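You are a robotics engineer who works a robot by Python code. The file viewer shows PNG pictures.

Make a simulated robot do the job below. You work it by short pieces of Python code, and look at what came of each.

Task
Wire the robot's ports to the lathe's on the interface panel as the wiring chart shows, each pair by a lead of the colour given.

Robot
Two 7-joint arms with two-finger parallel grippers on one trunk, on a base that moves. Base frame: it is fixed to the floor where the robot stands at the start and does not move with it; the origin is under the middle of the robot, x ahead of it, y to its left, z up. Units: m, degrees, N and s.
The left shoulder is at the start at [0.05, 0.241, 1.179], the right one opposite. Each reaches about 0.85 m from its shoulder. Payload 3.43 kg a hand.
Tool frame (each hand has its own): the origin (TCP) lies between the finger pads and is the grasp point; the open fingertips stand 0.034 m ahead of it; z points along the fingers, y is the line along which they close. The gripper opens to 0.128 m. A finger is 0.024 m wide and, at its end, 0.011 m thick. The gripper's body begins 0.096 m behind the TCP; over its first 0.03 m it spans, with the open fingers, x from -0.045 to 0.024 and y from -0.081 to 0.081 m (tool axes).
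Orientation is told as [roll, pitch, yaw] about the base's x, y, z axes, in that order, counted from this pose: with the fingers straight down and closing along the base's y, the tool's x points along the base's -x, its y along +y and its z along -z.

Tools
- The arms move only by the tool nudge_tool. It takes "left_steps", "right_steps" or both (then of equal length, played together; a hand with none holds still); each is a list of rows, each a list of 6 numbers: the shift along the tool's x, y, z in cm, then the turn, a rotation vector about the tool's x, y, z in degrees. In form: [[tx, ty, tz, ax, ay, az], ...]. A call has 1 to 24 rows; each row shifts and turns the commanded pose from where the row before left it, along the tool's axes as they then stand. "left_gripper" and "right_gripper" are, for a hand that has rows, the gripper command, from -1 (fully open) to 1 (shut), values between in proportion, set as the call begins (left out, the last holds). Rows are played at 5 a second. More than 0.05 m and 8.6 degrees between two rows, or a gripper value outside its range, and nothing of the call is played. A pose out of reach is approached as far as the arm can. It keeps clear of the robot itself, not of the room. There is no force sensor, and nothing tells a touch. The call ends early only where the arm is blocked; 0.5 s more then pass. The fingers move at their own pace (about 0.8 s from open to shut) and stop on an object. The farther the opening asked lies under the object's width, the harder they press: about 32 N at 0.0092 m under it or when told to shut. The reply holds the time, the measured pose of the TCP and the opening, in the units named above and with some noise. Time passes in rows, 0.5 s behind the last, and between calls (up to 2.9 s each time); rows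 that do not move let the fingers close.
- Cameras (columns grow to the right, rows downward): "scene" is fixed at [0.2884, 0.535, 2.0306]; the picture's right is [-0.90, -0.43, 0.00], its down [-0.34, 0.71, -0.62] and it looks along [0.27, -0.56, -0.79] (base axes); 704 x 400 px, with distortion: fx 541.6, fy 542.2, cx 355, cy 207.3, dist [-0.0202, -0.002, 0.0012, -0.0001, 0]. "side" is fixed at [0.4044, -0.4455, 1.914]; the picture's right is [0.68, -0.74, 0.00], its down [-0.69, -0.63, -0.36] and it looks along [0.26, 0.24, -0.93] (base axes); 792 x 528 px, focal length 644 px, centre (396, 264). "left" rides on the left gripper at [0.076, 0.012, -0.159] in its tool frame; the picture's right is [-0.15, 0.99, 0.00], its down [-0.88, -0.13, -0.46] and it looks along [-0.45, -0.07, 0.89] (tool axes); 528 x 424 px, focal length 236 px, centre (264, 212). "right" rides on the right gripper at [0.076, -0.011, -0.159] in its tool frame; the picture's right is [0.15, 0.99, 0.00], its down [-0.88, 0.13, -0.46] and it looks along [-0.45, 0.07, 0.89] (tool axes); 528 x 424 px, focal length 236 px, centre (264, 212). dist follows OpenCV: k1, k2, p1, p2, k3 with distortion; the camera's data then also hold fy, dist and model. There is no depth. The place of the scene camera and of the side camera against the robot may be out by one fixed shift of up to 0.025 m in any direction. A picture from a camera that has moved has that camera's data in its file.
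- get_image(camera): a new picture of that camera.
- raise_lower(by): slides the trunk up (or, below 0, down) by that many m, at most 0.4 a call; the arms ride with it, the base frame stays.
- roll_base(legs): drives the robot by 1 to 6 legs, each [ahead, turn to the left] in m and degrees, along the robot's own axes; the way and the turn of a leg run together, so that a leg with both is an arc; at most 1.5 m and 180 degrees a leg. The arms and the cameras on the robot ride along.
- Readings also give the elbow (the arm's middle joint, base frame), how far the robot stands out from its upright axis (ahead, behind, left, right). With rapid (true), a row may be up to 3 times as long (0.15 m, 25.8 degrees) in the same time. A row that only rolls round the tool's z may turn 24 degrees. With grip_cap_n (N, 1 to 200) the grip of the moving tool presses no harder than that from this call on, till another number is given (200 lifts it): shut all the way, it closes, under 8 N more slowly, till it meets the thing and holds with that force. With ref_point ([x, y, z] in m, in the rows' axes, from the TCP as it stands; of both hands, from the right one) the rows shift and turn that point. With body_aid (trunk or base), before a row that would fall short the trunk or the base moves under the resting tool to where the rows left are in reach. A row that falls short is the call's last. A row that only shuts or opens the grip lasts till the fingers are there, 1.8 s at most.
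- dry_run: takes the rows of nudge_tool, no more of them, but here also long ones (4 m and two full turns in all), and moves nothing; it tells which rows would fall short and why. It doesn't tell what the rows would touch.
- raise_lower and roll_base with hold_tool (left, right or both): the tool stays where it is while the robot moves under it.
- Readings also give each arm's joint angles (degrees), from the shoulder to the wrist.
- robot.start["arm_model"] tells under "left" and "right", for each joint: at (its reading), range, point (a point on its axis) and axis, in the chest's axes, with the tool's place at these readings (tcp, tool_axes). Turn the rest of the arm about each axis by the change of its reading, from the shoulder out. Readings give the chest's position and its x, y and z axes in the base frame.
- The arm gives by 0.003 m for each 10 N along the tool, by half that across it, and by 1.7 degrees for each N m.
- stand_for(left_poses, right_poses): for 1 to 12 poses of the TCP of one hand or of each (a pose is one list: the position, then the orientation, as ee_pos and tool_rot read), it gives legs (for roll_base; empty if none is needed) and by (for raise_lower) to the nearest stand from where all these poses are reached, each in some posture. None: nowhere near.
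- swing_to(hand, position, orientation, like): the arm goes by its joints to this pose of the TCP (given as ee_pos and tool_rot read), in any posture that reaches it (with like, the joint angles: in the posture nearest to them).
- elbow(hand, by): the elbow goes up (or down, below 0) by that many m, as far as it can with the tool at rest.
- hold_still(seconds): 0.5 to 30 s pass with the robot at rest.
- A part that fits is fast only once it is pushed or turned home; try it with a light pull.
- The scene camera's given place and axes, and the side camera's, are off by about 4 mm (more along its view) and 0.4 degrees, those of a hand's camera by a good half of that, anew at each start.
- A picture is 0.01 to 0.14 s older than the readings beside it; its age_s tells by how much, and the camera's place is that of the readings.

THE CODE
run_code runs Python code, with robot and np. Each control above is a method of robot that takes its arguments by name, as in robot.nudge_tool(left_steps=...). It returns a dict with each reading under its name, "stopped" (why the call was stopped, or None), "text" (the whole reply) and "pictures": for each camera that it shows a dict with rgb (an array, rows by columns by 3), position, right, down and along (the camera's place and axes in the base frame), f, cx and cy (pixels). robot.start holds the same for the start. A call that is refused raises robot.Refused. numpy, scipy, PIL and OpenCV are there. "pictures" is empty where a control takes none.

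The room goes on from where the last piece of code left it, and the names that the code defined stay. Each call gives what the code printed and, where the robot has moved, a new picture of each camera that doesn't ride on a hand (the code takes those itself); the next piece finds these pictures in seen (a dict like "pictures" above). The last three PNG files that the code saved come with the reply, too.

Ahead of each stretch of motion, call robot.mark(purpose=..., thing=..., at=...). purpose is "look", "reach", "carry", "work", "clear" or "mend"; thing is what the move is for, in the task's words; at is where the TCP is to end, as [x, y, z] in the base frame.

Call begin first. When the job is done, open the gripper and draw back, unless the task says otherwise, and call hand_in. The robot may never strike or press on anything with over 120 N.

Request:
begin()

```text
The code runs in /workdir/runs/start0.
clock: 0.0
left_ee_pos: [0.3047, 0.0195, 1.1859]
left_tool_rot: [0.0, -0.1, 0.0]
left_opening: 0.1281
left_joint angles: [118.4, 15.5, -73.0, 101.9, -56.8, 106.0, -84.6]
left_elbow: [0.3157, 0.3041, 1.3277]
right_ee_pos: [0.4113, -0.3191, 1.1328]
right_tool_rot: [0.0, 0.0, 0.0]
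right_opening: 0.1278
right_joint angles: [-24.9, 129.9, 38.7, 101.8, -53.8, 89.1, -146.7]
right_elbow: [0.1499, -0.4706, 1.3617]
trunk travel left (down, up): [-0.35, 0.051]
robot x, y, heading: [-0.0021, -0.0045, -0.1]
stands out: [0.459, 0.28, 0.364, 0.546]
chest position: [0.0004, 0.0001, 1.1789]
chest axes: [[1.0, 0.0, 0.0], [0.0, 1.0, 0.0], [0.0, 0.0, 1.0]]
at 0 s; pictures: scene, side
```

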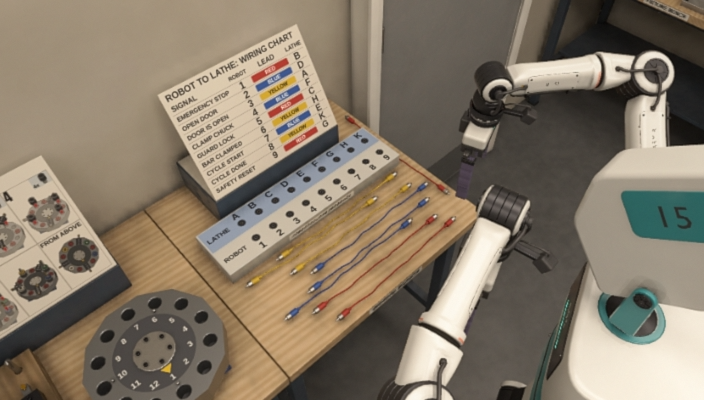

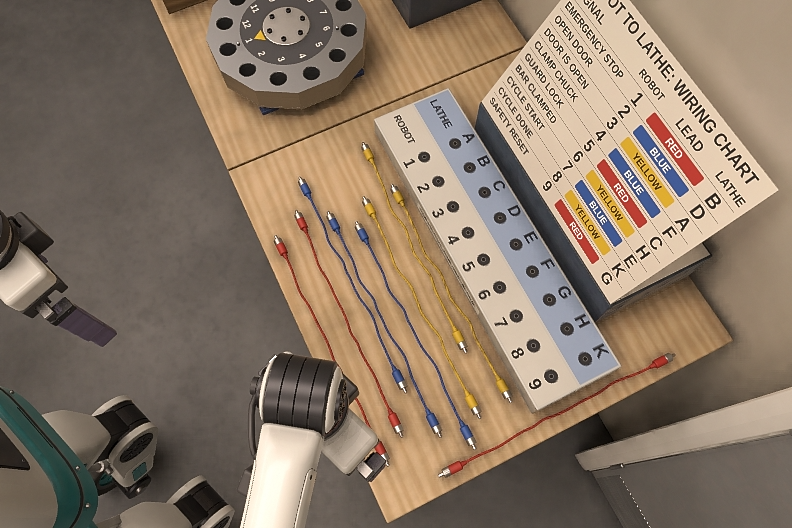

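```python
from PIL import Image
import cv2, json
st=robot.start
print({k:v for k,v in st.items() if k not in('pictures','text')})
P=st['pictures']
for k,v in P.items():
    print(k,{a:b for a,b in v.items() if a!='rgb'}, v['rgb'].shape)
def save(rgb,name,box=None,s=2):
    im=Image.fromarray(rgb)
    if box: im=im.crop(box)
    im=im.resize((int(im.width*s),int(im.height*s)),Image.LANCZOS)
    im.save(name)
save(P['side']['rgb'],'a.png',(470,0,792,330),4)
save(P['scene']['rgb'],'b.png',(140,10,480,340),4)
save(P['side']['rgb'],'c.png',(250,70,700,500),3)
```

```text
{'stopped': None, 'clock': 0.0, 'left_ee_pos': [0.3047, 0.0195, 1.1859], 'left_tool_rot': [0.0, -0.1, 0.0], 'left_opening': 0.1281, 'left_joint angles': [118.4, 15.5, -73.0, 101.9, -56.8, 106.0, -84.6], 'left_elbow': [0.3157, 0.3041, 1.3277], 'right_ee_pos': [0.4113, -0.3191, 1.1328], 'right_tool_rot': [0.0, 0.0, 0.0], 'right_opening': 0.1278, 'right_joint angles': [-24.9, 129.9, 38.7, 101.8, -53.8, 89.1, -146.7], 'right_elbow': [0.1499, -0.4706, 1.3617], 'trunk travel left (down, up)': [-0.35, 0.051], 'robot x, y, heading': [-0.0021, -0.0045, -0.1], 'stands out': [0.459, 0.28, 0.364, 0.546], 'chest position': [0.0004, 0.0001, 1.1789], 'chest axes': [[1.0, 0.0, 0.0], [0.0, 1.0, 0.0], [0.0, 0.0, 1.0]], 'arm_model': {'left': {'at': [118.39, 15.47, -72.96, 101.87, -56.85, 106.04, -84.57], 'range': [[-66.0, 170.0], [-23.0, 147.0], [-147.0, 147.0], [2.0, 144.0], [-164.0, 164.0], [-115.0, 115.0], [-172.0, 172.0]], 'point': [[0.05, 0.1767, 0.0], [0.05, 0.2411, 0.0], [0.1288, 0.266, 0.0426], [0.3145, 0.3054, 0.1497], [0.3227, 0.215, 0.1868], [0.3041, 0.0199, 0.2432], [0.3042, 0.0198, 0.1882]], 'axis': [[0.0, -1.0, 0.0], [-0.4755, 0.0, 0.8797], [-0.8478, -0.2668, -0.4583], [0.5234, -0.2825, -0.8039], [0.0912, 0.9566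, -0.2768], [0.9955, -0.0946, 0.0011], [-0.0011, 0.0005, 1.0]], 'slides': [False, False, False, False, False, False, False], 'tcp': [0.3044, 0.0197, 0.0072], 'tool_axes': [[-1.0, 0.0, -0.0011], [0.0, 1.0, -0.0005], [0.0011, -0.0005, -1.0]]}, 'right': {'at': [-24.94, 129.86, 38.67, 101.77, -53.81, 89.12, -146.67], 'range': [[-66.0, 170.0], [-23.0, 147.0], [-147.0, 147.0], [2.0, 144.0], [-164.0, 164.0], [-115.0, 115.0], [-172.0, 172.0]], 'point': [[0.05, -0.1768, 0.0], [0.05, -0.2412, 0.0], [0.0751, -0.3125, 0.0541], [0.152, -0.4711, 0.1823], [0.2412, -0.4318, 0.1926], [0.4118, -0.3199, 0.1895], [0.4118, -0.3199, 0.1345]], 'axis': [[0.0, -1.0, 0.0], [-0.9067, 0.0, 0.4217], [0.2703, -0.7676, 0.5812], [-0.3138, 0.5005, 0.8069], [0.8359, 0.5487, -0.0152], [-0.5488, 0.836, -0.0001], [0.0002, 0.0, -1.0]], 'slides': [False, False, False, False, False, False, False], 'tcp': [0.4118, -0.3199, -0.0465], 'tool_axes': [[-1.0, 0.0008, -0.0002], [0.0008, 1.0, 0.0], [0.0002, 0.0, -1.0]]}}}
scene {'position': array([0.2884, 0.535 , 2.0306]), 'right': array([-0.9014, -0.433 ,  0.    ]), 'down': array([-0.34  ,  0.7076, -0.6194]), 'along': array([ 0.2682, -0.5583, -0.7851]), 'f': 541.6, 'cx': 355.0, 'cy': 207.3, 'fy': 542.2, 'dist': array([-0.0202, -0.002 ,  0.0012, -0.0001,  0.    ]), 'model': 'radial', 'age_s': 0.032} (400, 704, 3)
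right {'position': array([ 0.335 , -0.3305,  1.2912]), 'right': array([-0.1445,  0.9895,  0.    ]), 'down': array([0.8801, 0.1285, 0.457 ]), 'along': array([ 0.4523,  0.0661, -0.8894]), 'f': 235.6, 'cx': 264.0, 'cy': 212.0, 'age_s': 0.046} (424, 528, 3)
left {'position': array([0.2268, 0.0315, 1.3448]), 'right': array([ 0.1459,  0.9893, -0.0016]), 'down': array([ 0.8803, -0.1291,  0.4564]), 'along': array([ 0.4513, -0.0679, -0.8898]), 'f': 235.6, 'cx': 264.0, 'cy': 212.0, 'age_s': 0.039} (424, 528, 3)
side {'position': array([ 0.4044, -0.4455,  1.914 ]), 'right': array([ 0.6777, -0.7353,  0.    ]), 'down': array([-0.6868, -0.633 , -0.3573]), 'along': array([ 0.2628,  0.2422, -0.934 ]), 'f': 644.3, 'cx': 396.0, 'cy': 264.0, 'age_s': 0.025} (528, 792, 3)
at 0 s; pictures: a.png, b.png, c.png
```

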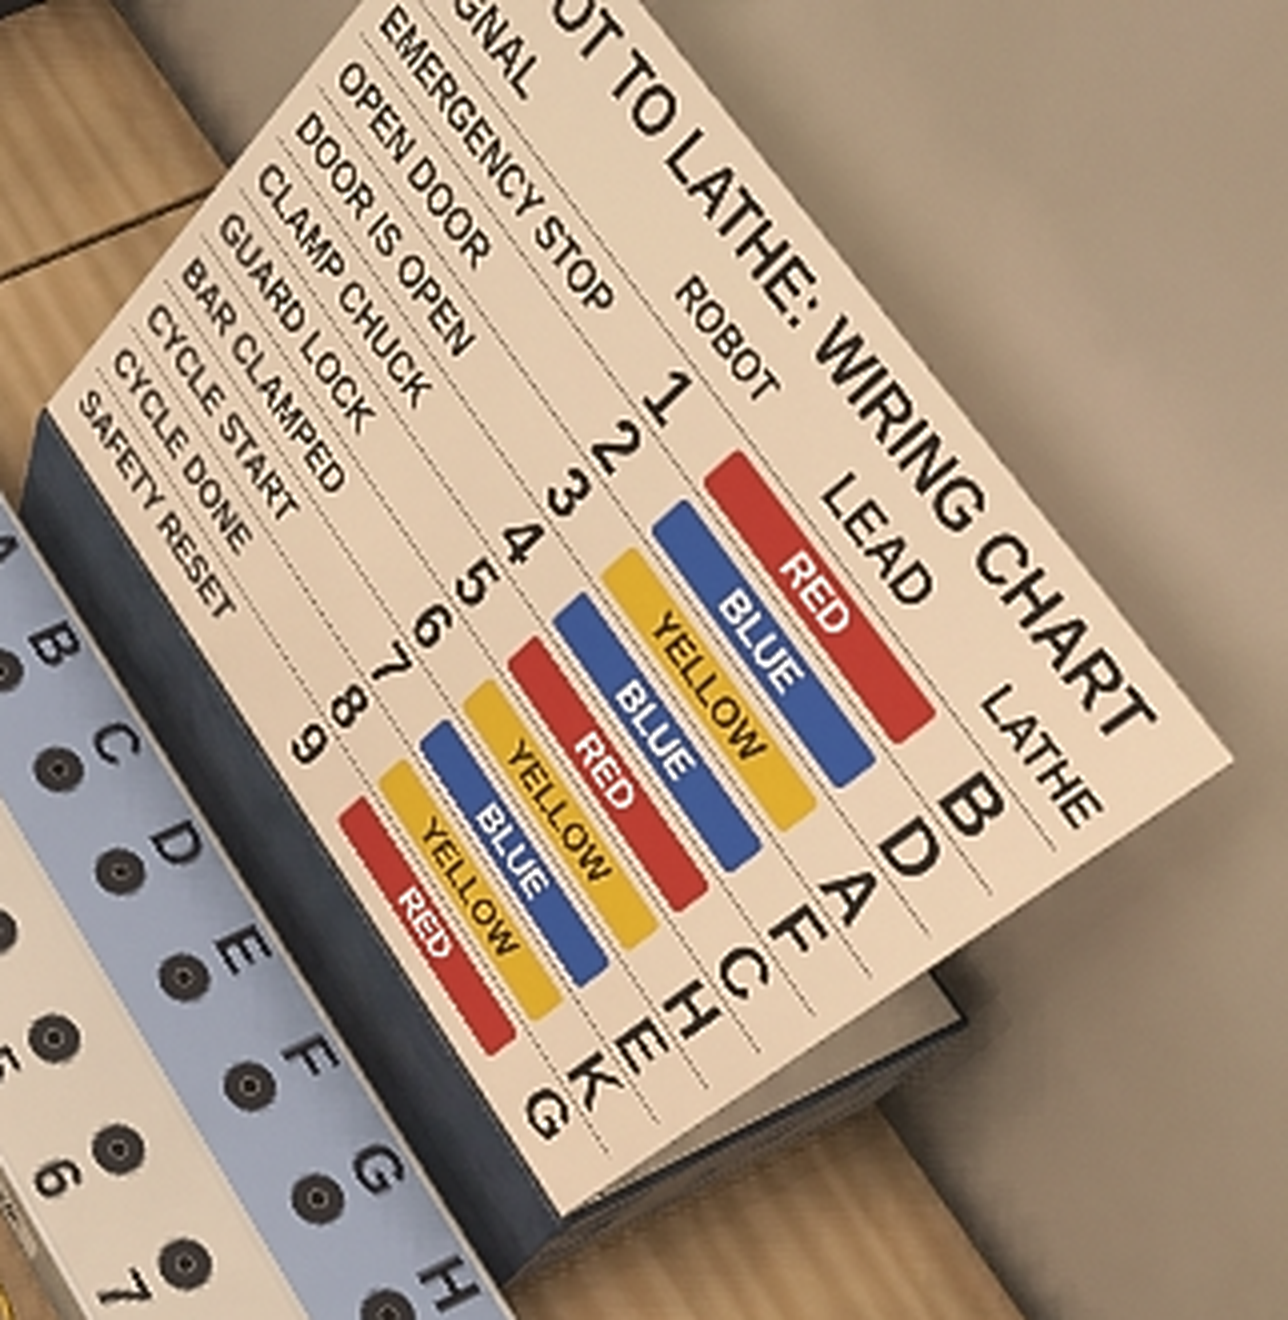

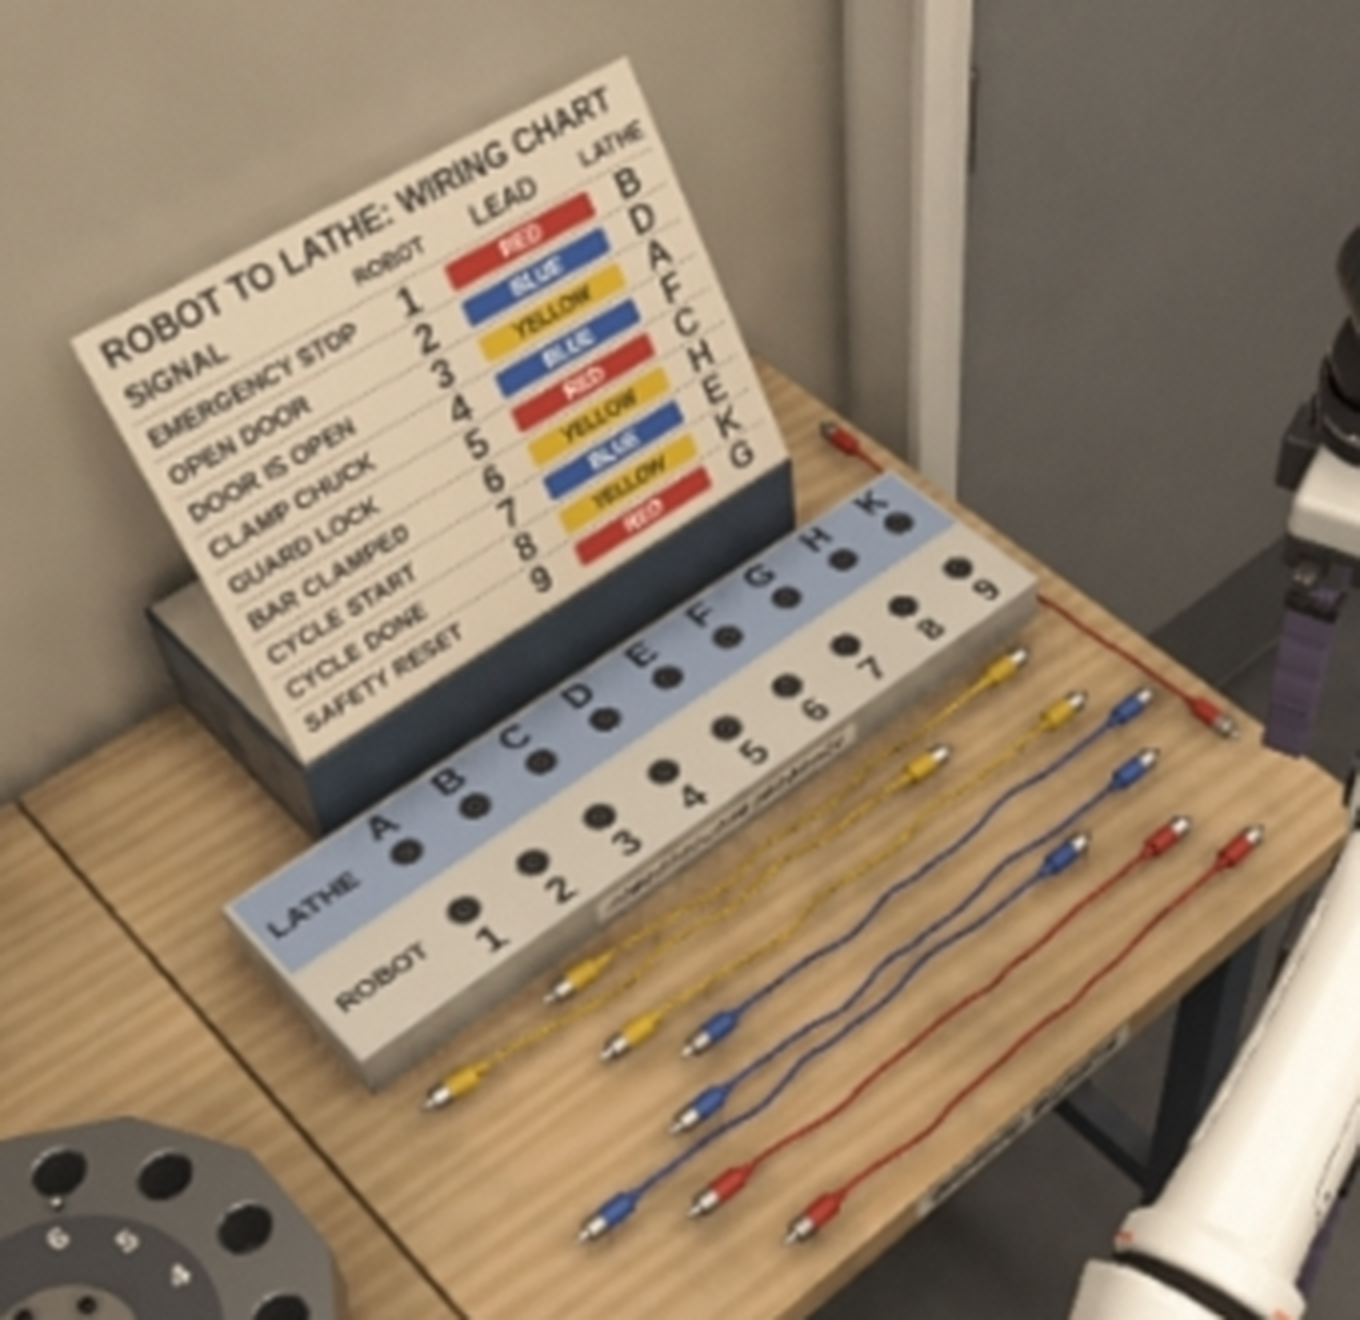

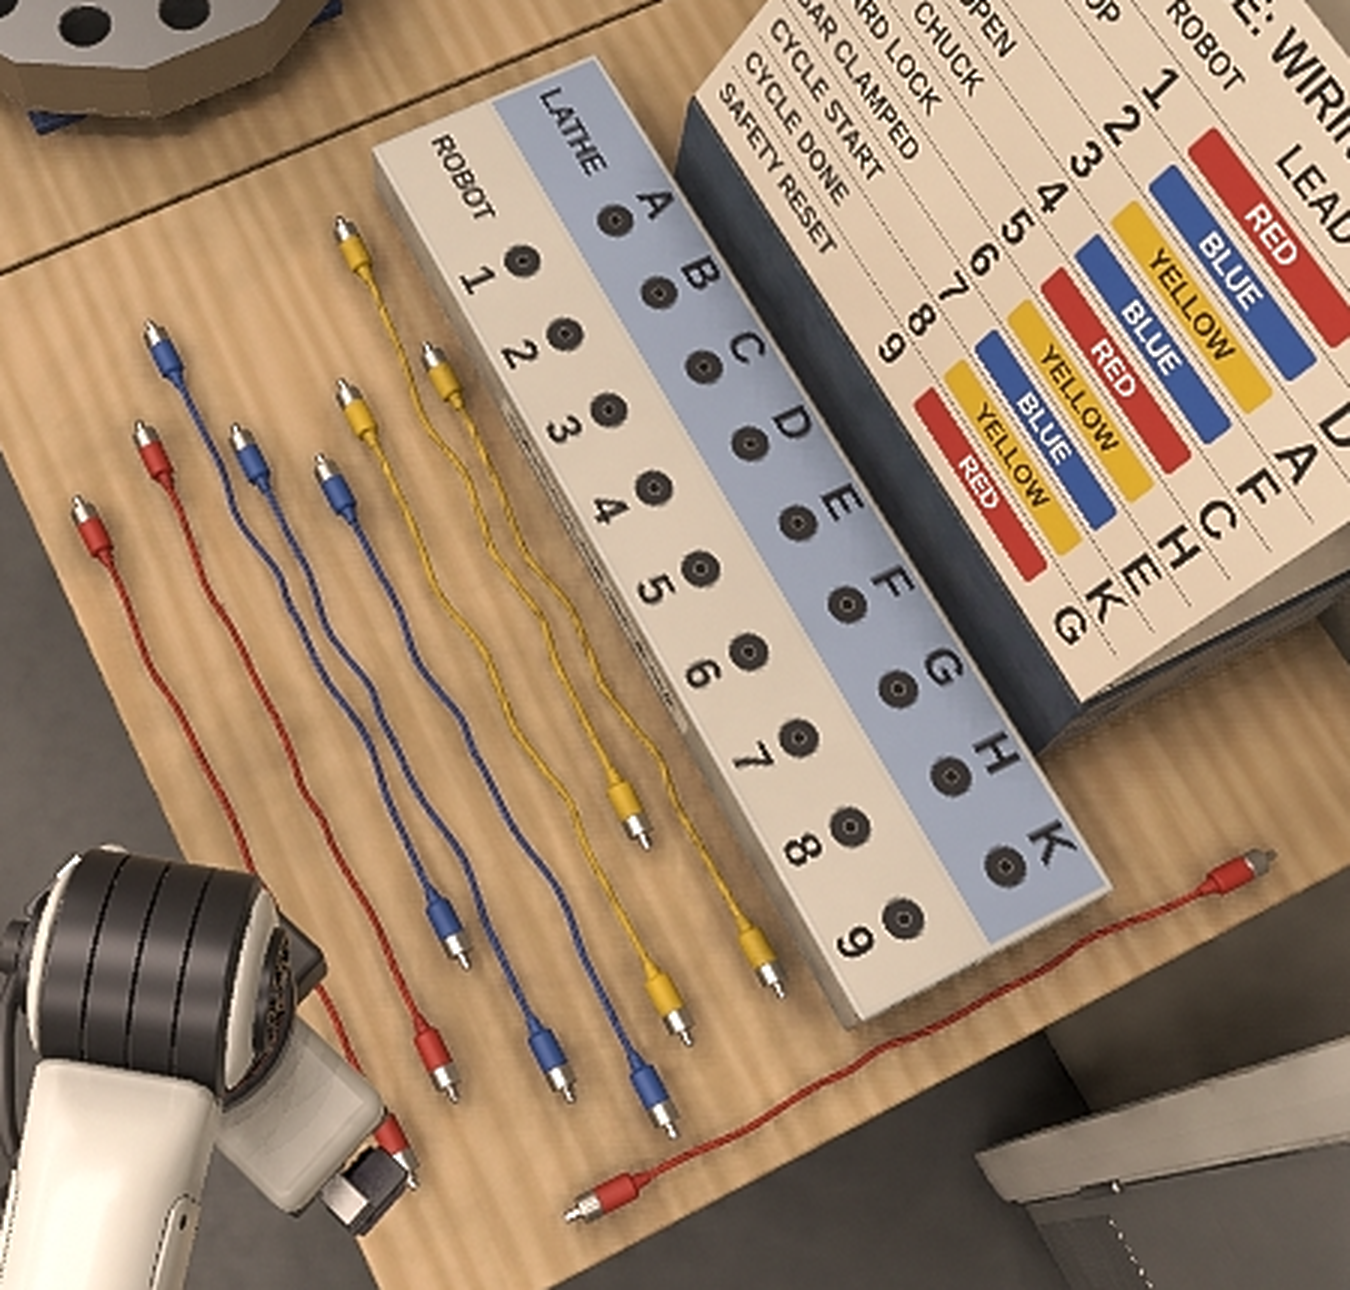

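```python
save(P['left']['rgb'],'a.png',None,2.5)
save(P['right']['rgb'],'b.png',None,2.5)
print(st['text'] if 'text' in st else '')
print([m for m in dir(robot) if not m.startswith('_')])
import inspect
for m in ['nudge_tool','get_image','mark','swing_to','dry_run','stand_for']:
    try: print(m, inspect.signature(getattr(robot,m)), getattr(robot,m).__doc__)
    except Exception as e: print(m,e)
```

```text
clock: 0.0
left_ee_pos: [0.3047, 0.0195, 1.1859]
left_tool_rot: [0.0, -0.1, 0.0]
left_opening: 0.1281
left_joint angles: [118.4, 15.5, -73.0, 101.9, -56.8, 106.0, -84.6]
left_elbow: [0.3157, 0.3041, 1.3277]
right_ee_pos: [0.4113, -0.3191, 1.1328]
right_tool_rot: [0.0, 0.0, 0.0]
right_opening: 0.1278
right_joint angles: [-24.9, 129.9, 38.7, 101.8, -53.8, 89.1, -146.7]
right_elbow: [0.1499, -0.4706, 1.3617]
trunk travel left (down, up): [-0.35, 0.051]
robot x, y, heading: [-0.0021, -0.0045, -0.1]
stands out: [0.459, 0.28, 0.364, 0.546]
chest position: [0.0004, 0.0001, 1.1789]
chest axes: [[1.0, 0.0, 0.0], [0.0, 1.0, 0.0], [0.0, 0.0, 1.0]]
['Refused', 'start']
nudge_tool (**given) None
get_image (**given) None
mark (**given) None
swing_to (**given) None
dry_run (**given) None
stand_for (**given) None
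at 0 s; pictures: a.png, b.png
```

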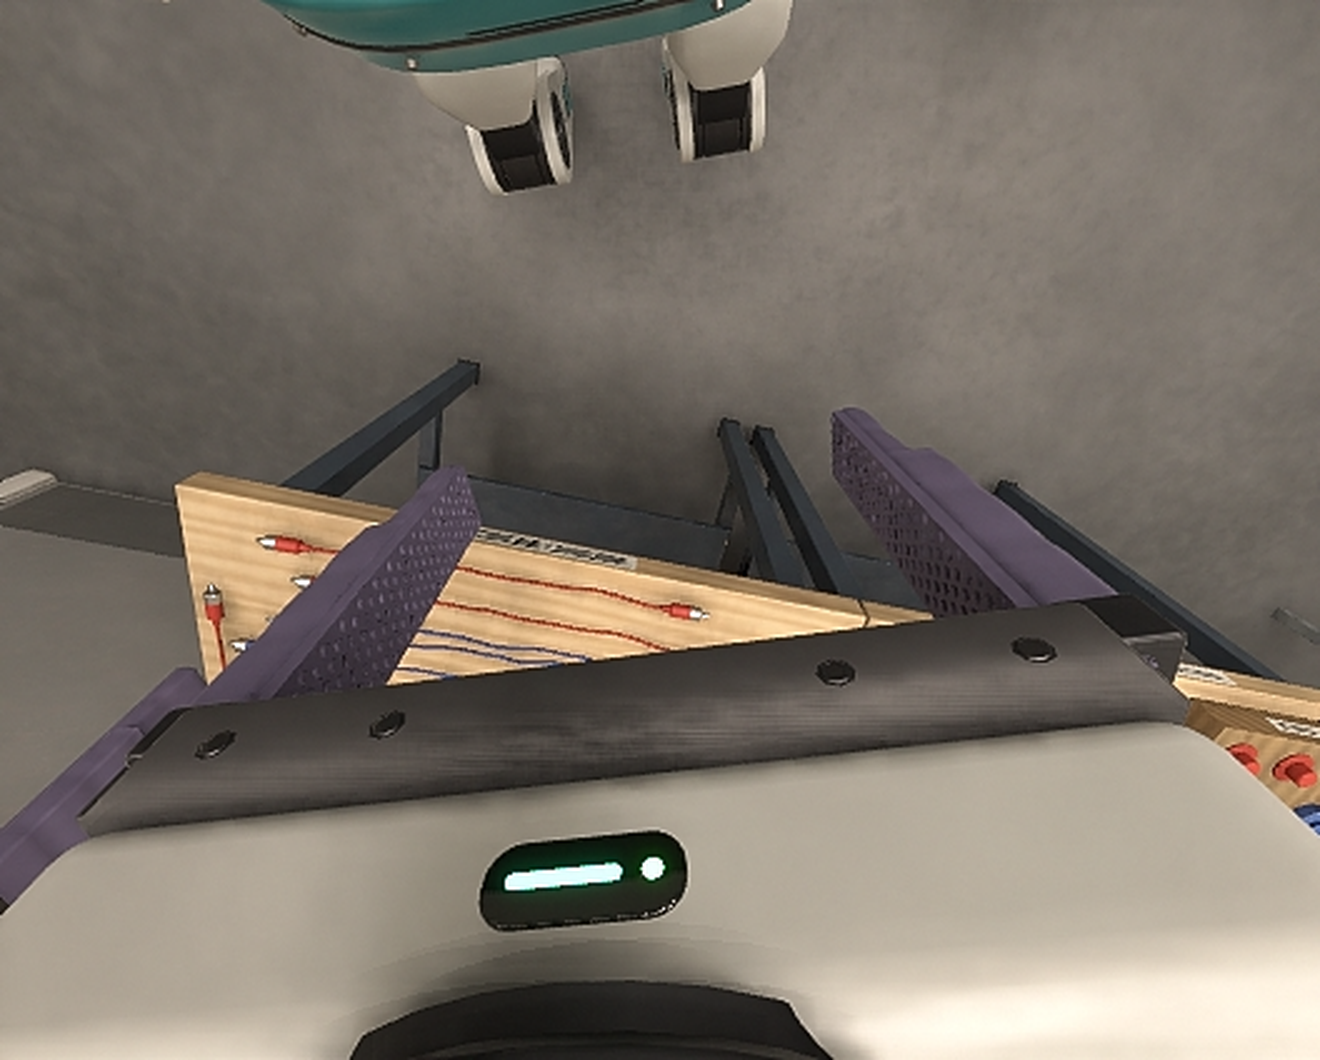

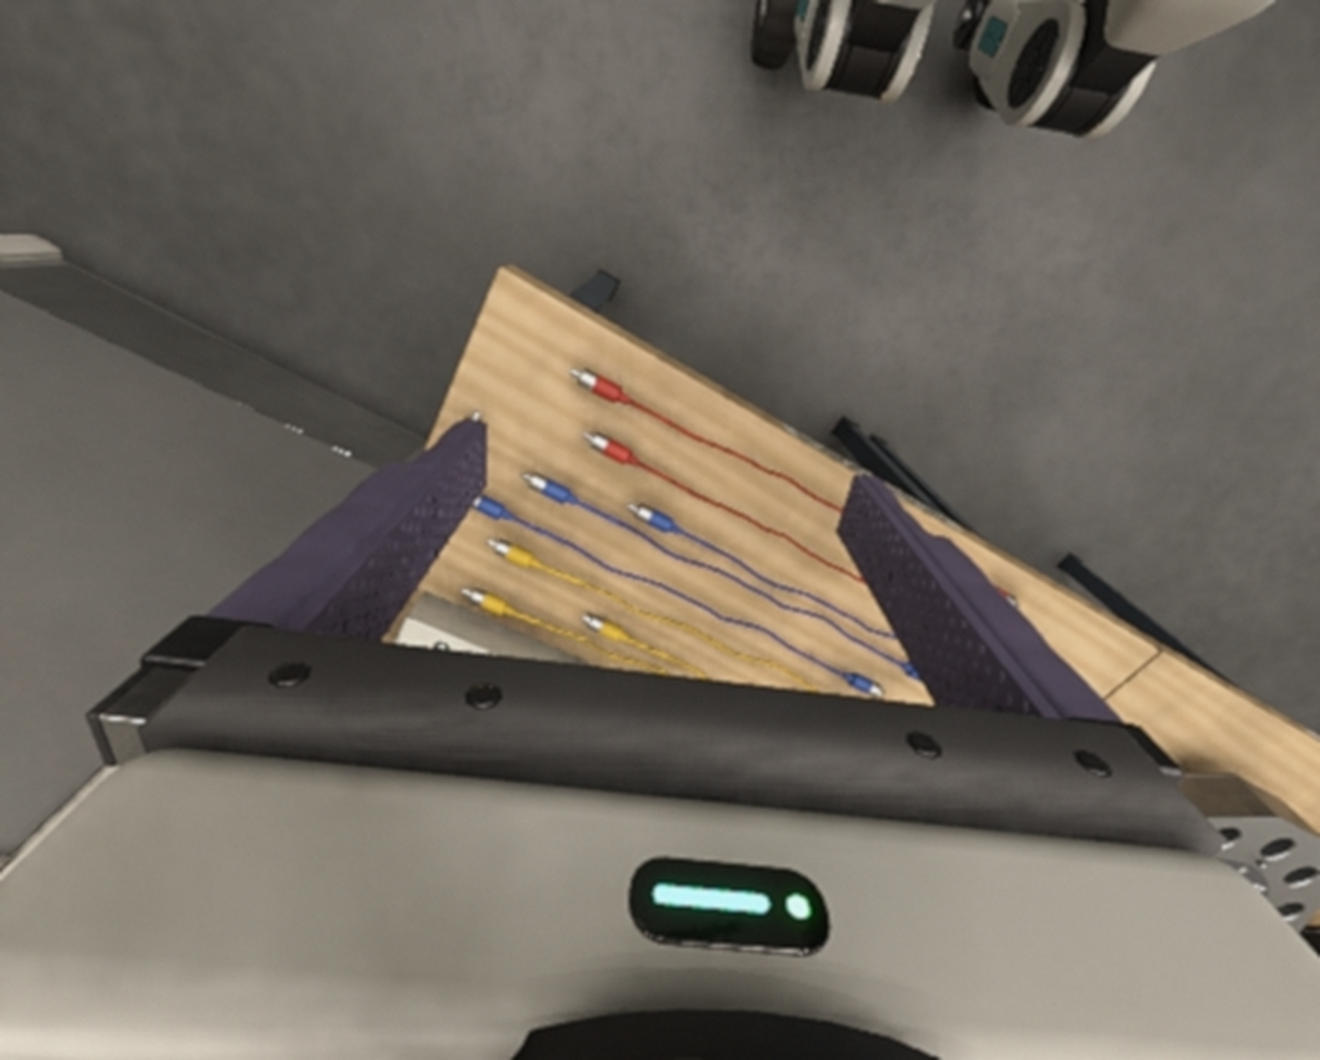

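```python
from scipy.spatial.transform import Rotation as Rot
from scipy.optimize import least_squares
from scipy import ndimage as ndi
np.set_printoptions(precision=4,suppress=True,linewidth=160)
r=robot.get_image(camera='side')
print(r.keys(), r['text'])
def grab(cam,n=1):
    ims=[];c=None;cs=[]
    for i in range(n):
        r=robot.get_image(camera=cam); c=dict(r['pictures'][cam]); ims.append(c['rgb'].astype(np.float32)); cs.append(c)
    c['rgb']=np.clip(np.mean(ims,0)+.5,0,255).astype(np.uint8); c['f32']=np.mean(ims,0)
    for k in('position','right','down','along'): c[k]=np.mean([x[k] for x in cs],0)
    c['all']=[{k:x[k] for k in('position','right','down','along')} for x in cs]
    return c
S0={k:grab(k,4) for k in('scene','side','left','right')}
for k in S0: print(k,S0[k]['all'])
```

```text
dict_keys(['stopped', 'text', 'taken', 'pictures']) taken
scene [{'position': array([0.2884, 0.535 , 2.0306]), 'right': array([-0.9014, -0.433 ,  0.    ]), 'down': array([-0.34  ,  0.7076, -0.6194]), 'along': array([ 0.2682, -0.5583, -0.7851])}, {'position': array([0.2884, 0.535 , 2.0306]), 'right': array([-0.9014, -0.433 ,  0.    ]), 'down': array([-0.34  ,  0.7076, -0.6194]), 'along': array([ 0.2682, -0.5583, -0.7851])}, {'position': array([0.2884, 0.535 , 2.0306]), 'right': array([-0.9014, -0.433 ,  0.    ]), 'down': array([-0.34  ,  0.7076, -0.6194]), 'along': array([ 0.2682, -0.5583, -0.7851])}, {'position': array([0.2884, 0.535 , 2.0306]), 'right': array([-0.9014, -0.433 ,  0.    ]), 'down': array([-0.34  ,  0.7076, -0.6194]), 'along': array([ 0.2682, -0.5583, -0.7851])}]
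side [{'position': array([ 0.4044, -0.4455,  1.914 ]), 'right': array([ 0.6777, -0.7353,  0.    ]), 'down': array([-0.6868, -0.633 , -0.3573]), 'along': array([ 0.2628,  0.2422, -0.934 ])}, {'position': array([ 0.4044, -0.4455,  1.914 ]), 'right': array([ 0.6777, -0.7353,  0.    ]), 'down': array([-0.6868, -0.633 , -0.3573]), 'along': array([ 0.2628,  0.2422, -0.934 ])}, {'position': array([ 0.4044, -0.4455,  1.914 ]), 'right': array([ 0.6777, -0.7353,  0.    ]), 'down': array([-0.6868, -0.633 , -0.3573]), 'along': array([ 0.2628,  0.2422, -0.934 ])}, {'position': array([ 0.4044, -0.4455,  1.914 ]), 'right': array([ 0.6777, -0.7353,  0.    ]), 'down': array([-0.6868, -0.633 , -0.3573]), 'along': array([ 0.2628,  0.2422, -0.934 ])}]
left [{'position': array([0.2268, 0.0315, 1.3448]), 'right': array([ 0.1459,  0.9893, -0.0016]), 'down': array([ 0.8803, -0.1291,  0.4564]), 'along': array([ 0.4513, -0.0679, -0.8898])}, {'position': array([0.2268, 0.0315, 1.3448]), 'right': array([ 0.1459,  0.9893, -0.0016]), 'down': array([ 0.8803, -0.1291,  0.4564]), 'along': array([ 0.4513, -0.0679, -0.8898])}, {'position': array([0.2268, 0.0315, 1.3448]), 'right': array([ 0.1459,  0.9893, -0.0016]), 'down': array([ 0.8803, -0.1291,  0.4564]), 'along': array([ 0.4513, -0.0679, -0.8898])}, {'position': array([0.2268, 0.0315, 1.3448]), 'right': array([ 0.1459,  0.9893, -0.0016]), 'down': array([ 0.8803, -0.1291,  0.4564]), 'along': array([ 0.4513, -0.0679, -0.8898])}]
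right [{'position': array([ 0.335 , -0.3305,  1.2912]), 'right': array([-0.1445,  0.9895,  0.    ]), 'down': array([0.8801, 0.1285, 0.457 ]), 'along': array([ 0.4523,  0.0661, -0.8894])}, {'position': array([ 0.335 , -0.3305,  1.2912]), 'right': array([-0.1445,  0.9895,  0.    ]), 'down': array([0.8801, 0.1285, 0.457 ]), 'along': array([ 0.4523,  0.0661, -0.8894])}, {'position': array([ 0.335 , -0.3305,  1.2912]), 'right': array([-0.1445,  0.9895,  0.    ]), 'down': array([0.8801, 0.1285, 0.457 ]), 'along': array([ 0.4523,  0.0661, -0.8894])}, {'position': array([ 0.335 , -0.3305,  1.2912]), 'right': array([-0.1445,  0.9895,  0.    ]), 'down': array([0.8801, 0.1285, 0.457 ]), 'along': array([ 0.4523,  0.0661, -0.8894])}]
at 0 s; pictures: none, as the robot has not moved
```

```python
def camR(c): 
    M=np.array([c['right'],c['down'],c['along']]); U,_,V=np.linalg.svd(M); return U@V
def proj(c,X):
    X=np.atleast_2d(X); q=(X-c['position'])@camR(c).T
    x=q[:,0]/q[:,2]; y=q[:,1]/q[:,2]
    if 'dist' in c:
        k1,k2,p1,p2,k3=c['dist']; r2=x*x+y*y; g=1+k1*r2+k2*r2**2+k3*r2**3
        x,y=x*g+2*p1*x*y+p2*(r2+2*x*x), y*g+p1*(r2+2*y*y)+2*p2*x*y
    return np.c_[c['f']*x+c['cx'],c.get('fy',c['f'])*y+c['cy']]
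def ray(c,uv):
    x=(uv[0]-c['cx'])/c['f']; y=(uv[1]-c['cy'])/c.get('fy',c['f'])
    if 'dist' in c:
        p=cv2.undistortPoints(np.array([[[x,y]]],float),np.eye(3),np.array(c['dist']))[0,0]; x,y=p
    d=camR(c).T@np.array([x,y,1.]); return d/np.linalg.norm(d)
def onz(c,uv,z):
    d=ray(c,uv); return c['position']+d*(z-c['position'][2])/d[2]
def tri(obs):
    A=np.zeros((3,3));b=np.zeros(3)
    for c,uv in obs:
        d=ray(c,uv);M=np.eye(3)-np.outer(d,d);A+=M;b+=M@c['position']
    X=np.linalg.solve(A,b)
    return X,[np.linalg.norm(np.cross(X-c['position'],ray(c,uv))) for c,uv in obs]
def blobc(c,uv,r):
    g=c['rgb'].astype(float).mean(2); u,v=uv
    for it in range(3):
        x0,y0=int(round(u)),int(round(v))
        w=g[y0-r:y0+r+1,x0-r:x0+r+1]; yy,xx=np.mgrid[y0-r:y0+r+1,x0-r:x0+r+1]
        rr=np.hypot(xx-u,yy-v)
        bg=np.median(w[(rr>r-1.5)&(rr<r+.5)]); lo=np.percentile(w[rr<r*.6],70)
        m=np.clip((bg*.93-w)/(bg*.93-lo),0,1)*(rr<r)
        m[rr<r*.4]=1
        u,v=(m*xx).sum()/m.sum(),(m*yy).sum()/m.sum()
    return np.array([u,v])
names=list('123456789')+list('ABCDEFGHK')
sd=[(522,260),(565,335),(608,410),(654,488),(700,568),(749,652),(799,738),(850,827),(904,918),(615,220),(659,293),(704,367),(750,443),(798,523),(847,604),(898,689),(950,776),(1005,866)]
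sc=[(463,910),(532,863),(598,816),(663,772),(726,728),(787,686),(845,645),(902,606),(958,568),(406,852),(474,806),(540,762),(604,719),(667,677),(727,637),(786,597),(843,559),(898,523)]
UVd={n:blobc(S0['side'],(250+a/3-.5,70+b/3-.5),9) for n,(a,b) in zip(names,sd)}
UVc={n:blobc(S0['scene'],(140+a/4-.5,10+b/4-.5),6) for n,(a,b) in zip(names,sc)}
SK={}
for n in names:
    X,e=tri([(S0['side'],UVd[n]),(S0['scene'],UVc[n])]); SK[n]=X; print(n,UVd[n],UVc[n],X,np.round(e,4))
def blobs(c,col,minA=10):
    a=c['rgb'].astype(float); R,G,B=a[...,0],a[...,1],a[...,2]
    if col=='r': m=(R>1.9*G)&(R>90)
    if col=='b': m=(B>1.3*R)&(B>70)
    if col=='y': m=(B<0.38*R)&(G>.6*R)&(R>130)
    return m
save(S0['side']['rgb'],'a.png',(260,130,420,280),8)
save(S0['side']['rgb'],'b.png',(360,330,530,490),8)
```

```text
1 [423.651  156.5695] [255.5199 237.093 ] [ 0.8723 -0.0774  0.8924] [0.0062 0.0062]
2 [437.8359 181.0463] [272.7737 225.1937] [ 0.852  -0.1292  0.8925] [0.0064 0.0064]
3 [452.4782 206.2648] [289.3982 213.6944] [ 0.8319 -0.181   0.8924] [0.0065 0.0065]
4 [467.4998 232.2631] [305.4258 202.4772] [ 0.8118 -0.2326  0.8927] [0.0064 0.0064]
5 [483.1105 259.2121] [321.2935 191.732 ] [ 0.7913 -0.2846  0.8928] [0.0069 0.0069]
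6 [499.1328 286.9019] [336.3013 181.0787] [ 0.7712 -0.3362  0.8935] [0.0067 0.0067]
7 [515.7901 315.6228] [351.0572 171.0384] [ 0.7509 -0.388   0.8932] [0.007 0.007]
8 [532.9204 345.2912] [365.3334 161.1673] [ 0.7306 -0.4396  0.8936] [0.0071 0.0071]
9 [550.6183 375.896 ] [379.2461 151.751 ] [ 0.7103 -0.4912  0.8935] [0.0075 0.0075]
A [454.6674 143.1032] [241.1555 222.458 ] [ 0.931  -0.1006  0.8934] [0.0063 0.0063]
B [469.2471 167.1607] [258.123  210.9284] [ 0.911  -0.1524  0.8935] [0.0062 0.0062]
C [484.2131 191.9505] [274.804 199.932] [ 0.8906 -0.2042  0.8936] [0.0065 0.0065]
D [499.5675 217.4906] [290.7281 189.278 ] [ 0.8706 -0.2557  0.8935] [0.0065 0.0065]
E [515.5628 243.9781] [306.1391 178.6387] [ 0.8506 -0.3076  0.8941] [0.0062 0.0062]
F [531.9862 271.1454] [321.3181 168.7313] [ 0.8303 -0.3591  0.8939] [0.0066 0.0066]
G [548.9867 299.3507] [335.9609 158.7624] [ 0.8099 -0.4108  0.8948] [0.0066 0.0066]
H [566.5485 328.4554] [350.25   149.4201] [ 0.7896 -0.4624  0.8946] [0.0069 0.0069]
K [584.6679 358.5045] [363.9557 139.9897] [ 0.7693 -0.5139  0.8958] [0.0068 0.0068]
at 0 s; pictures: a.png, b.png
```

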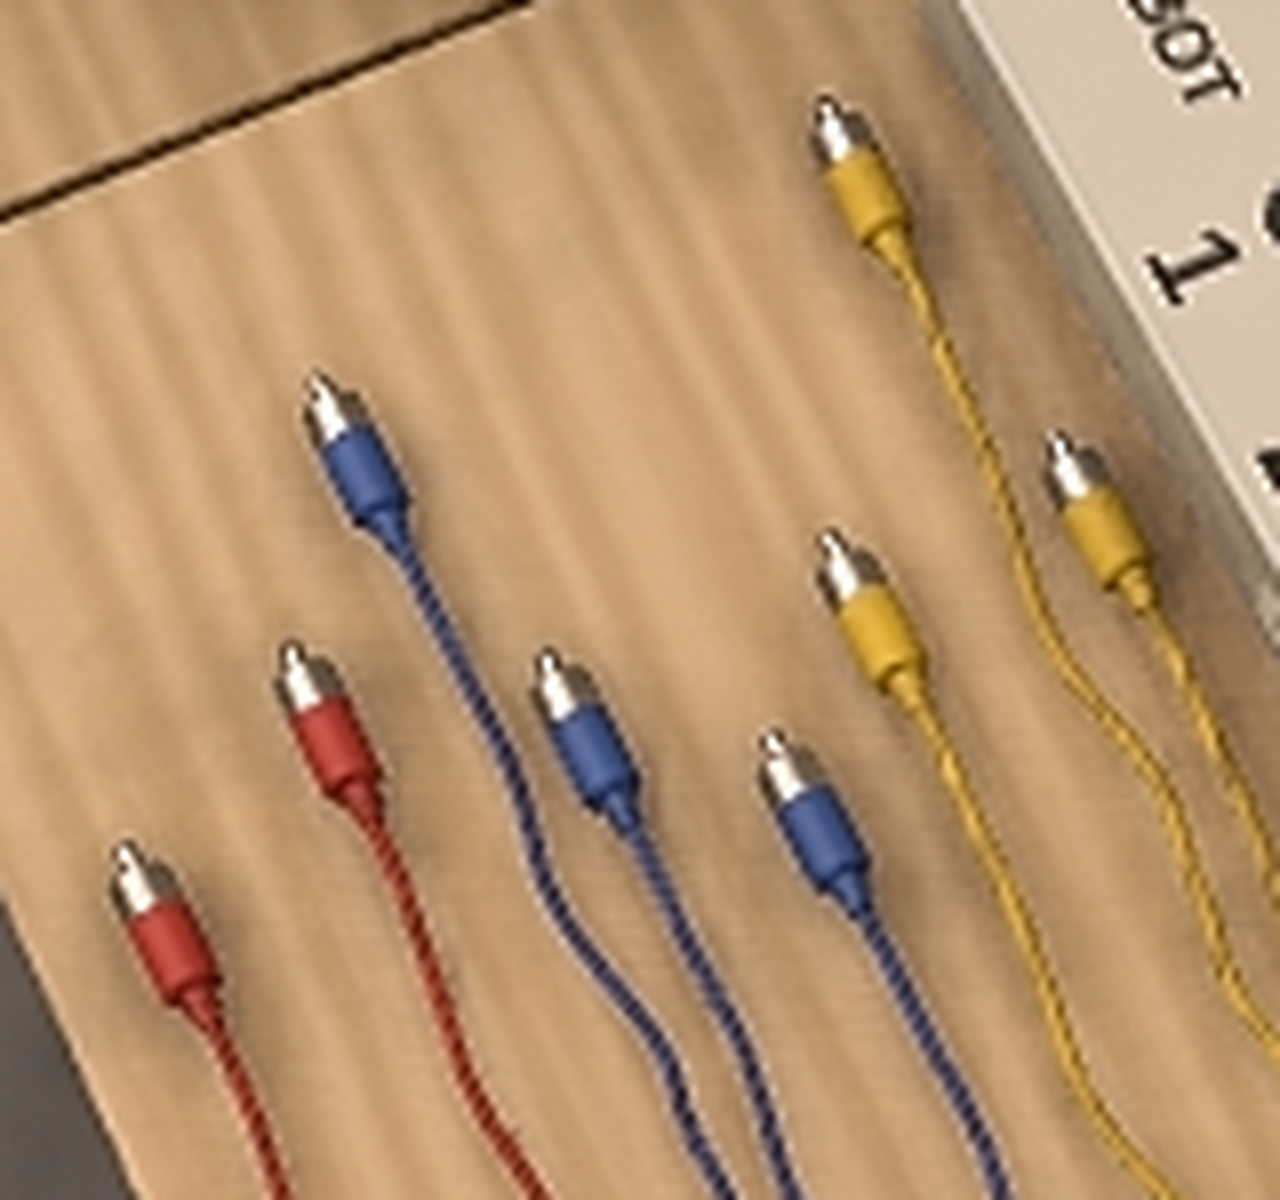

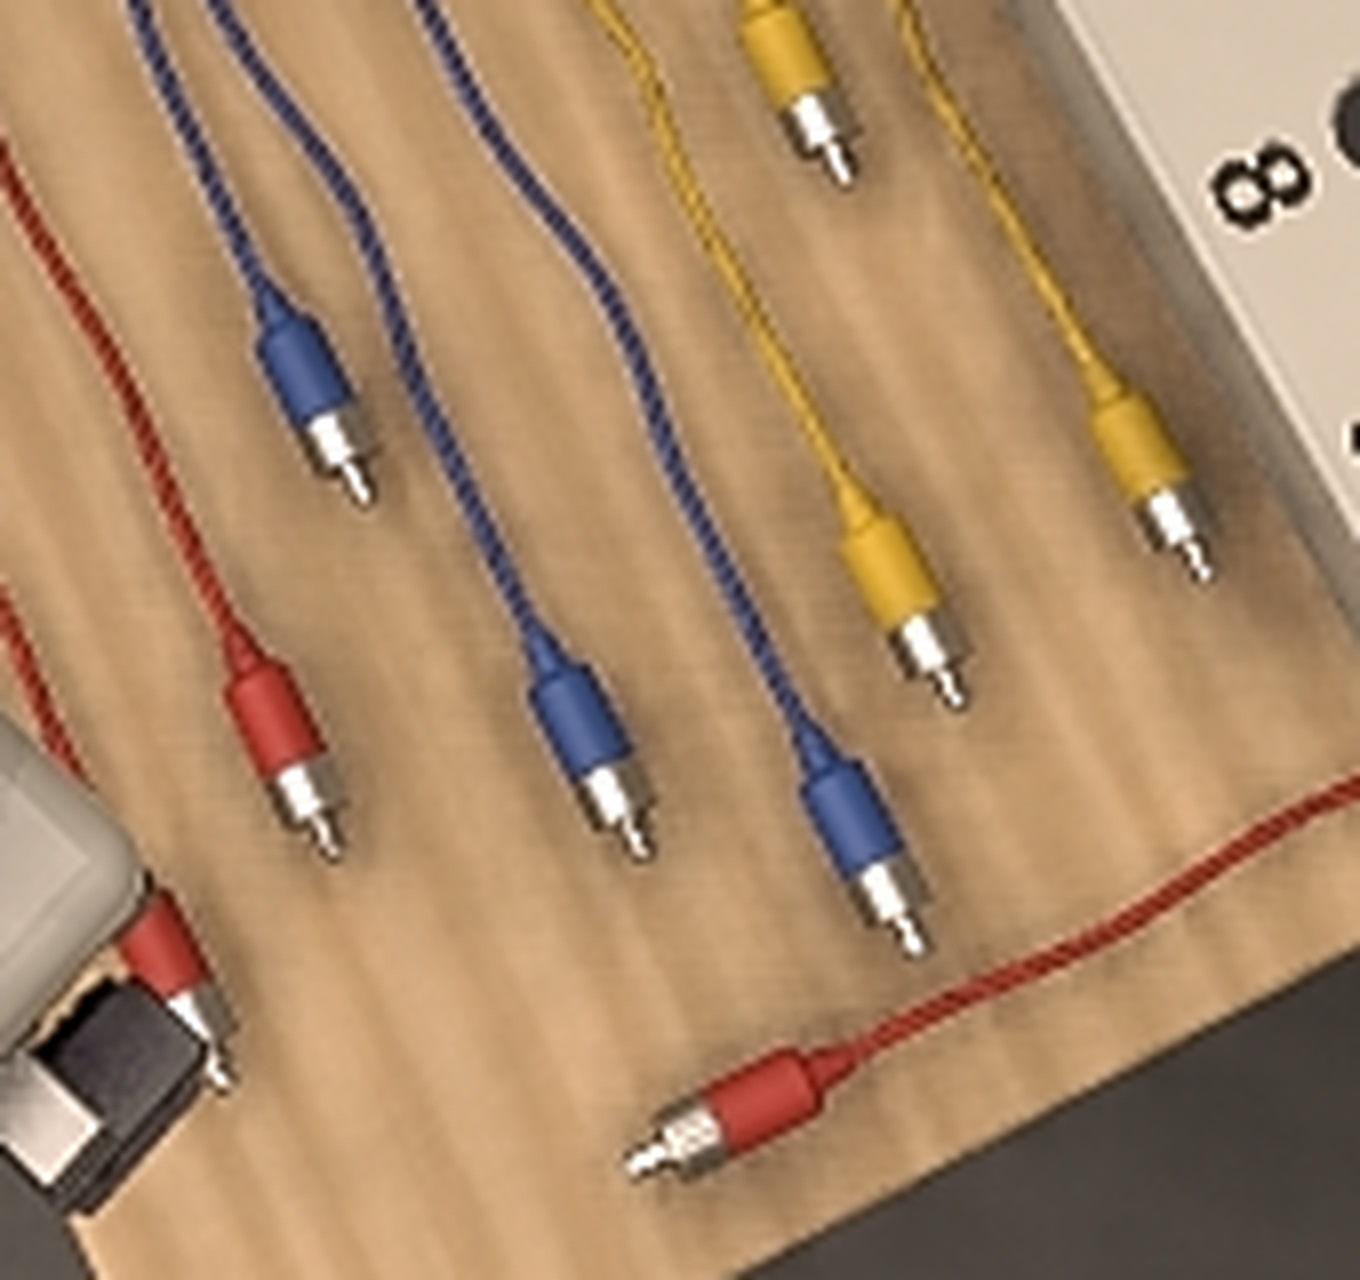

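```python
def colscore(c,col):
    a=c['rgb'].astype(float)+1; R,G,B=a[...,0],a[...,1],a[...,2]
    if col=='r': return np.clip((R/G-1.35)/0.9,0,1)*(R>60)
    if col=='b': return np.clip((B/R-0.8)/0.7,0,1)*(B>45)
    if col=='y': return np.clip((0.56-B/R)/0.25,0,1)*(G>.6*R)*(R>100)
def bodies(c,col,rad,box=None):
    s=colscore(c,col); s4=cv2.resize(s.astype(np.float32),None,fx=4,fy=4,interpolation=cv2.INTER_CUBIC)
    m=(s4>.5).astype(np.uint8); k=cv2.getStructuringElement(cv2.MORPH_ELLIPSE,(int(rad*8)|1,int(rad*8)|1))
    o=cv2.morphologyEx(m,cv2.MORPH_OPEN,k); l,n=ndi.label(o); out=[]
    for i in range(1,n+1):
        yy,xx=np.nonzero(l==i); u=(xx.mean()+.5)/4-.5; v=(yy.mean()+.5)/4-.5
        if len(xx)/16>600: continue
        if box and not(box[0]<u<box[2] and box[1]<v<box[3]): continue
        out.append((u,v,len(xx)/16))
    return np.array(out)
BD={}
for cam,rad in(('side',2.7),('scene',1.9),('right',2.0),('left',1.7)):
    for col in 'rby':
        b=bodies(S0[cam],col,rad); BD[cam,col]=b
        print(cam,col); 
        for x in b: 
            if x[2]<200: print('   ',x, onz(S0[cam],x[:2],0.86))
```

```text
side r
    [301.8802 223.7515  96.6875] [0.6433 0.0044 0.86  ]
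    [281.6804 249.1753 104.9375] [ 0.5846 -0.0047  0.86  ]
    [658.9769 361.9268 137.125 ] [ 0.8683 -0.6099  0.86  ]
    [393.19   418.4798 120.75  ] [ 0.5027 -0.3487  0.86  ]
    [379.772  448.4844  89.375 ] [ 0.4543 -0.3647  0.86  ]
    [456.0382 466.5529 134.875 ] [ 0.5152 -0.471   0.86  ]
side b
    [660.9034 156.1433  24.75  ] [ 1.1958 -0.3903  0.86  ]
    [304.9767 188.9996  79.75  ] [0.6961 0.0502 0.86  ]
    [333.7661 224.0472  82.1875] [ 0.6817 -0.0381  0.86  ]
    [362.2704 234.3853  86.1875] [ 0.7017 -0.0897  0.86  ]
    [397.119  375.3778  99.125 ] [ 0.5581 -0.3063  0.86  ]
    [431.4689 419.0121 112.5   ] [ 0.5437 -0.3945  0.86  ]
    [465.4557 431.0714 114.375 ] [ 0.5663 -0.4468  0.86  ]
    [141.9726 468.5261  35.875 ] [ 0.1805 -0.1123  0.86  ]
    [136.4908 473.2404  37.5   ] [ 0.1703 -0.1115  0.86  ]
side y
    [260.0195  36.1728  33.3125] [0.8776 0.3652 0.86  ]
    [368.014  154.3903  84.875 ] [0.8271 0.0153 0.86  ]
    [593.3758 179.7245 168.75  ] [ 1.0699 -0.3271  0.86  ]
    [397.8624 196.7575  89.375 ] [ 0.7998 -0.0857  0.86  ]
    [571.8598 199.4862 150.1875] [ 1.0105 -0.3225  0.86  ]
    [370.3695 210.3008 113.25  ] [ 0.746  -0.0676  0.86  ]
    [625.1519 226.6452 183.8125] [ 1.0318 -0.4255  0.86  ]
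    [601.7782 245.0269 158.125 ] [ 0.9744 -0.4159  0.86  ]
    [456.8521 334.3035 134.875 ] [ 0.6772 -0.3332  0.86  ]
    [500.5133 383.3669 141.625 ] [ 0.6631 -0.4396  0.86  ]
    [469.8546 399.1493 152.375 ] [ 0.6096 -0.4193  0.86  ]
scene r
    [280.6064  63.7351  80.75  ] [ 1.1987 -0.7601  0.86  ]
    [258.4449  75.7187  84.75  ] [ 1.2333 -0.6703  0.86  ]
    [296.0217  98.9531  70.625 ] [ 1.0579 -0.6209  0.86  ]
    [274.8161 111.3788  73.4375] [ 1.0894 -0.5389  0.86  ]
    [350.6525 120.1957  26.75  ] [ 0.8522 -0.6069  0.86  ]
    [310.5213 132.0787  62.8125] [ 0.9406 -0.5049  0.86  ]
    [290.2086 144.7886  67.0625] [ 0.9698 -0.4298  0.86  ]
    [440.3811 187.1529  28.    ] [ 0.5014 -0.4681  0.86  ]
    [429.4306 220.2079  38.25  ] [ 0.4877 -0.3446  0.86  ]
    [447.839  222.8194  40.75  ] [ 0.4399 -0.3579  0.86  ]
    [322.4779 304.8391  45.6875] [0.6294 0.0062 0.86  ]
    [345.7048 311.5765  44.4375] [ 0.571 -0.002  0.86 ]
scene b
    [284.4214  72.7686  91.9375] [ 1.1612 -0.7224  0.86  ]
    [274.1505  78.425   32.5   ] [ 1.1773 -0.6809  0.86  ]
    [262.467   84.9411  90.5   ] [ 1.1949 -0.6344  0.86  ]
    [291.9164  90.5146  88.625 ] [ 1.0912 -0.652   0.86  ]
    [281.4318  96.4079  38.5   ] [ 1.1075 -0.6112  0.86  ]
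    [270.4568 102.8737  82.125 ] [ 1.1234 -0.5681  0.86  ]
    [303.125  115.8937  81.6875] [ 0.9972 -0.5595  0.86  ]
    [293.424  121.6262  27.125 ] [ 1.0118 -0.523   0.86  ]
    [282.3214 128.5056  78.125 ] [ 1.0275 -0.4809  0.86  ]
    [296.0875 157.7104 175.875 ] [ 0.9271 -0.3906  0.86  ]
    [272.7381 172.9274 101.6875] [ 0.9583 -0.3086  0.86  ]
    [282.6111 168.3345  13.5   ] [ 0.9416 -0.3365  0.86  ]
    [421.4997 186.8328  24.4375] [ 0.5502 -0.4459  0.86  ]
    [421.8514 202.7574  29.75  ] [ 0.5282 -0.3922  0.86  ]
    [404.6255 224.0197  31.75  ] [ 0.5433 -0.3037  0.86  ]
    [319.604  265.9124  33.4375] [ 0.6873 -0.0881  0.86  ]
    [316.9344 284.8776  36.0625] [ 0.6675 -0.0366  0.86  ]
    [293.9283 311.7405  40.1875] [0.6824 0.0521 0.86  ]
    [537.5728 395.0436  40.6875] [ 0.107  -0.0022  0.86  ]
scene y
    [289.0442 113.746  190.75  ] [ 1.0426 -0.5489  0.86  ]
    [296.387  130.4839 177.8125] [ 0.9836 -0.4922  0.86  ]
    [388.4111 177.9316  54.0625] [ 0.6482 -0.436   0.86  ]
    [403.1484 188.8606  48.6875] [ 0.5942 -0.4163  0.86  ]
    [368.2555 202.5926  59.375 ] [ 0.6624 -0.3284  0.86  ]
    [287.125  251.5429  69.4375] [ 0.7835 -0.0902  0.86  ]
    [300.4934 266.0889  57.9375] [ 0.7308 -0.0666  0.86  ]
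    [256.6353 278.7915  66.625 ] [0.8113 0.0133 0.86  ]
    [166.7593 368.2865  49.8125] [0.8696 0.2976 0.86  ]
    [ 22.1754 385.8157  21.0625] [1.1328 0.4702 0.86  ]
right r
    [243.1204 155.8118  71.25  ] [ 0.4452 -0.3531  0.86  ]
    [247.4296 180.7339  64.125 ] [ 0.4919 -0.3398  0.86  ]
right b
    [396.4715  14.012   83.6875] [ 0.2102 -0.1563  0.86  ]
    [222.6361 196.4699  67.375 ] [ 0.5318 -0.385   0.86  ]
    [196.4524 202.9183  64.5625] [ 0.5536 -0.4363  0.86  ]
    [264.1565 208.3296  56.125 ] [ 0.5459 -0.2994  0.86  ]
    [364.4182 267.3138  23.5   ] [ 0.6643 -0.0449  0.86  ]
    [343.6744 272.6269  42.0625] [ 0.6869 -0.0882  0.86  ]
right y
    [208.8154 222.6312  70.3125] [ 0.596  -0.4099  0.86  ]
    [198.8644 242.1822  75.125 ] [ 0.649  -0.4296  0.86  ]
    [245.5527 252.4746  51.4375] [ 0.6619 -0.3248  0.86  ]
left r
    [115.766  217.6286  68.6875] [ 0.437  -0.3515  0.86  ]
    [270.7815 243.8179  47.625 ] [ 0.563  -0.0018  0.86  ]
    [ 85.5201 244.8165  41.125 ] [ 0.4991 -0.4594  0.86  ]
    [498.1119 302.066   83.75  ] [0.8577 0.617  0.86  ]
    [517.9829 307.6723 165.4375] [0.8901 0.6811 0.86  ]
left b
    [293.1289   0.9698  19.9375] [0.1076 0.095  0.86  ]
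    [523.9108 326.3387  66.6875] [0.979  0.7267 0.86  ]
left y
at 0 s; pictures: none, as the robot has not moved
```

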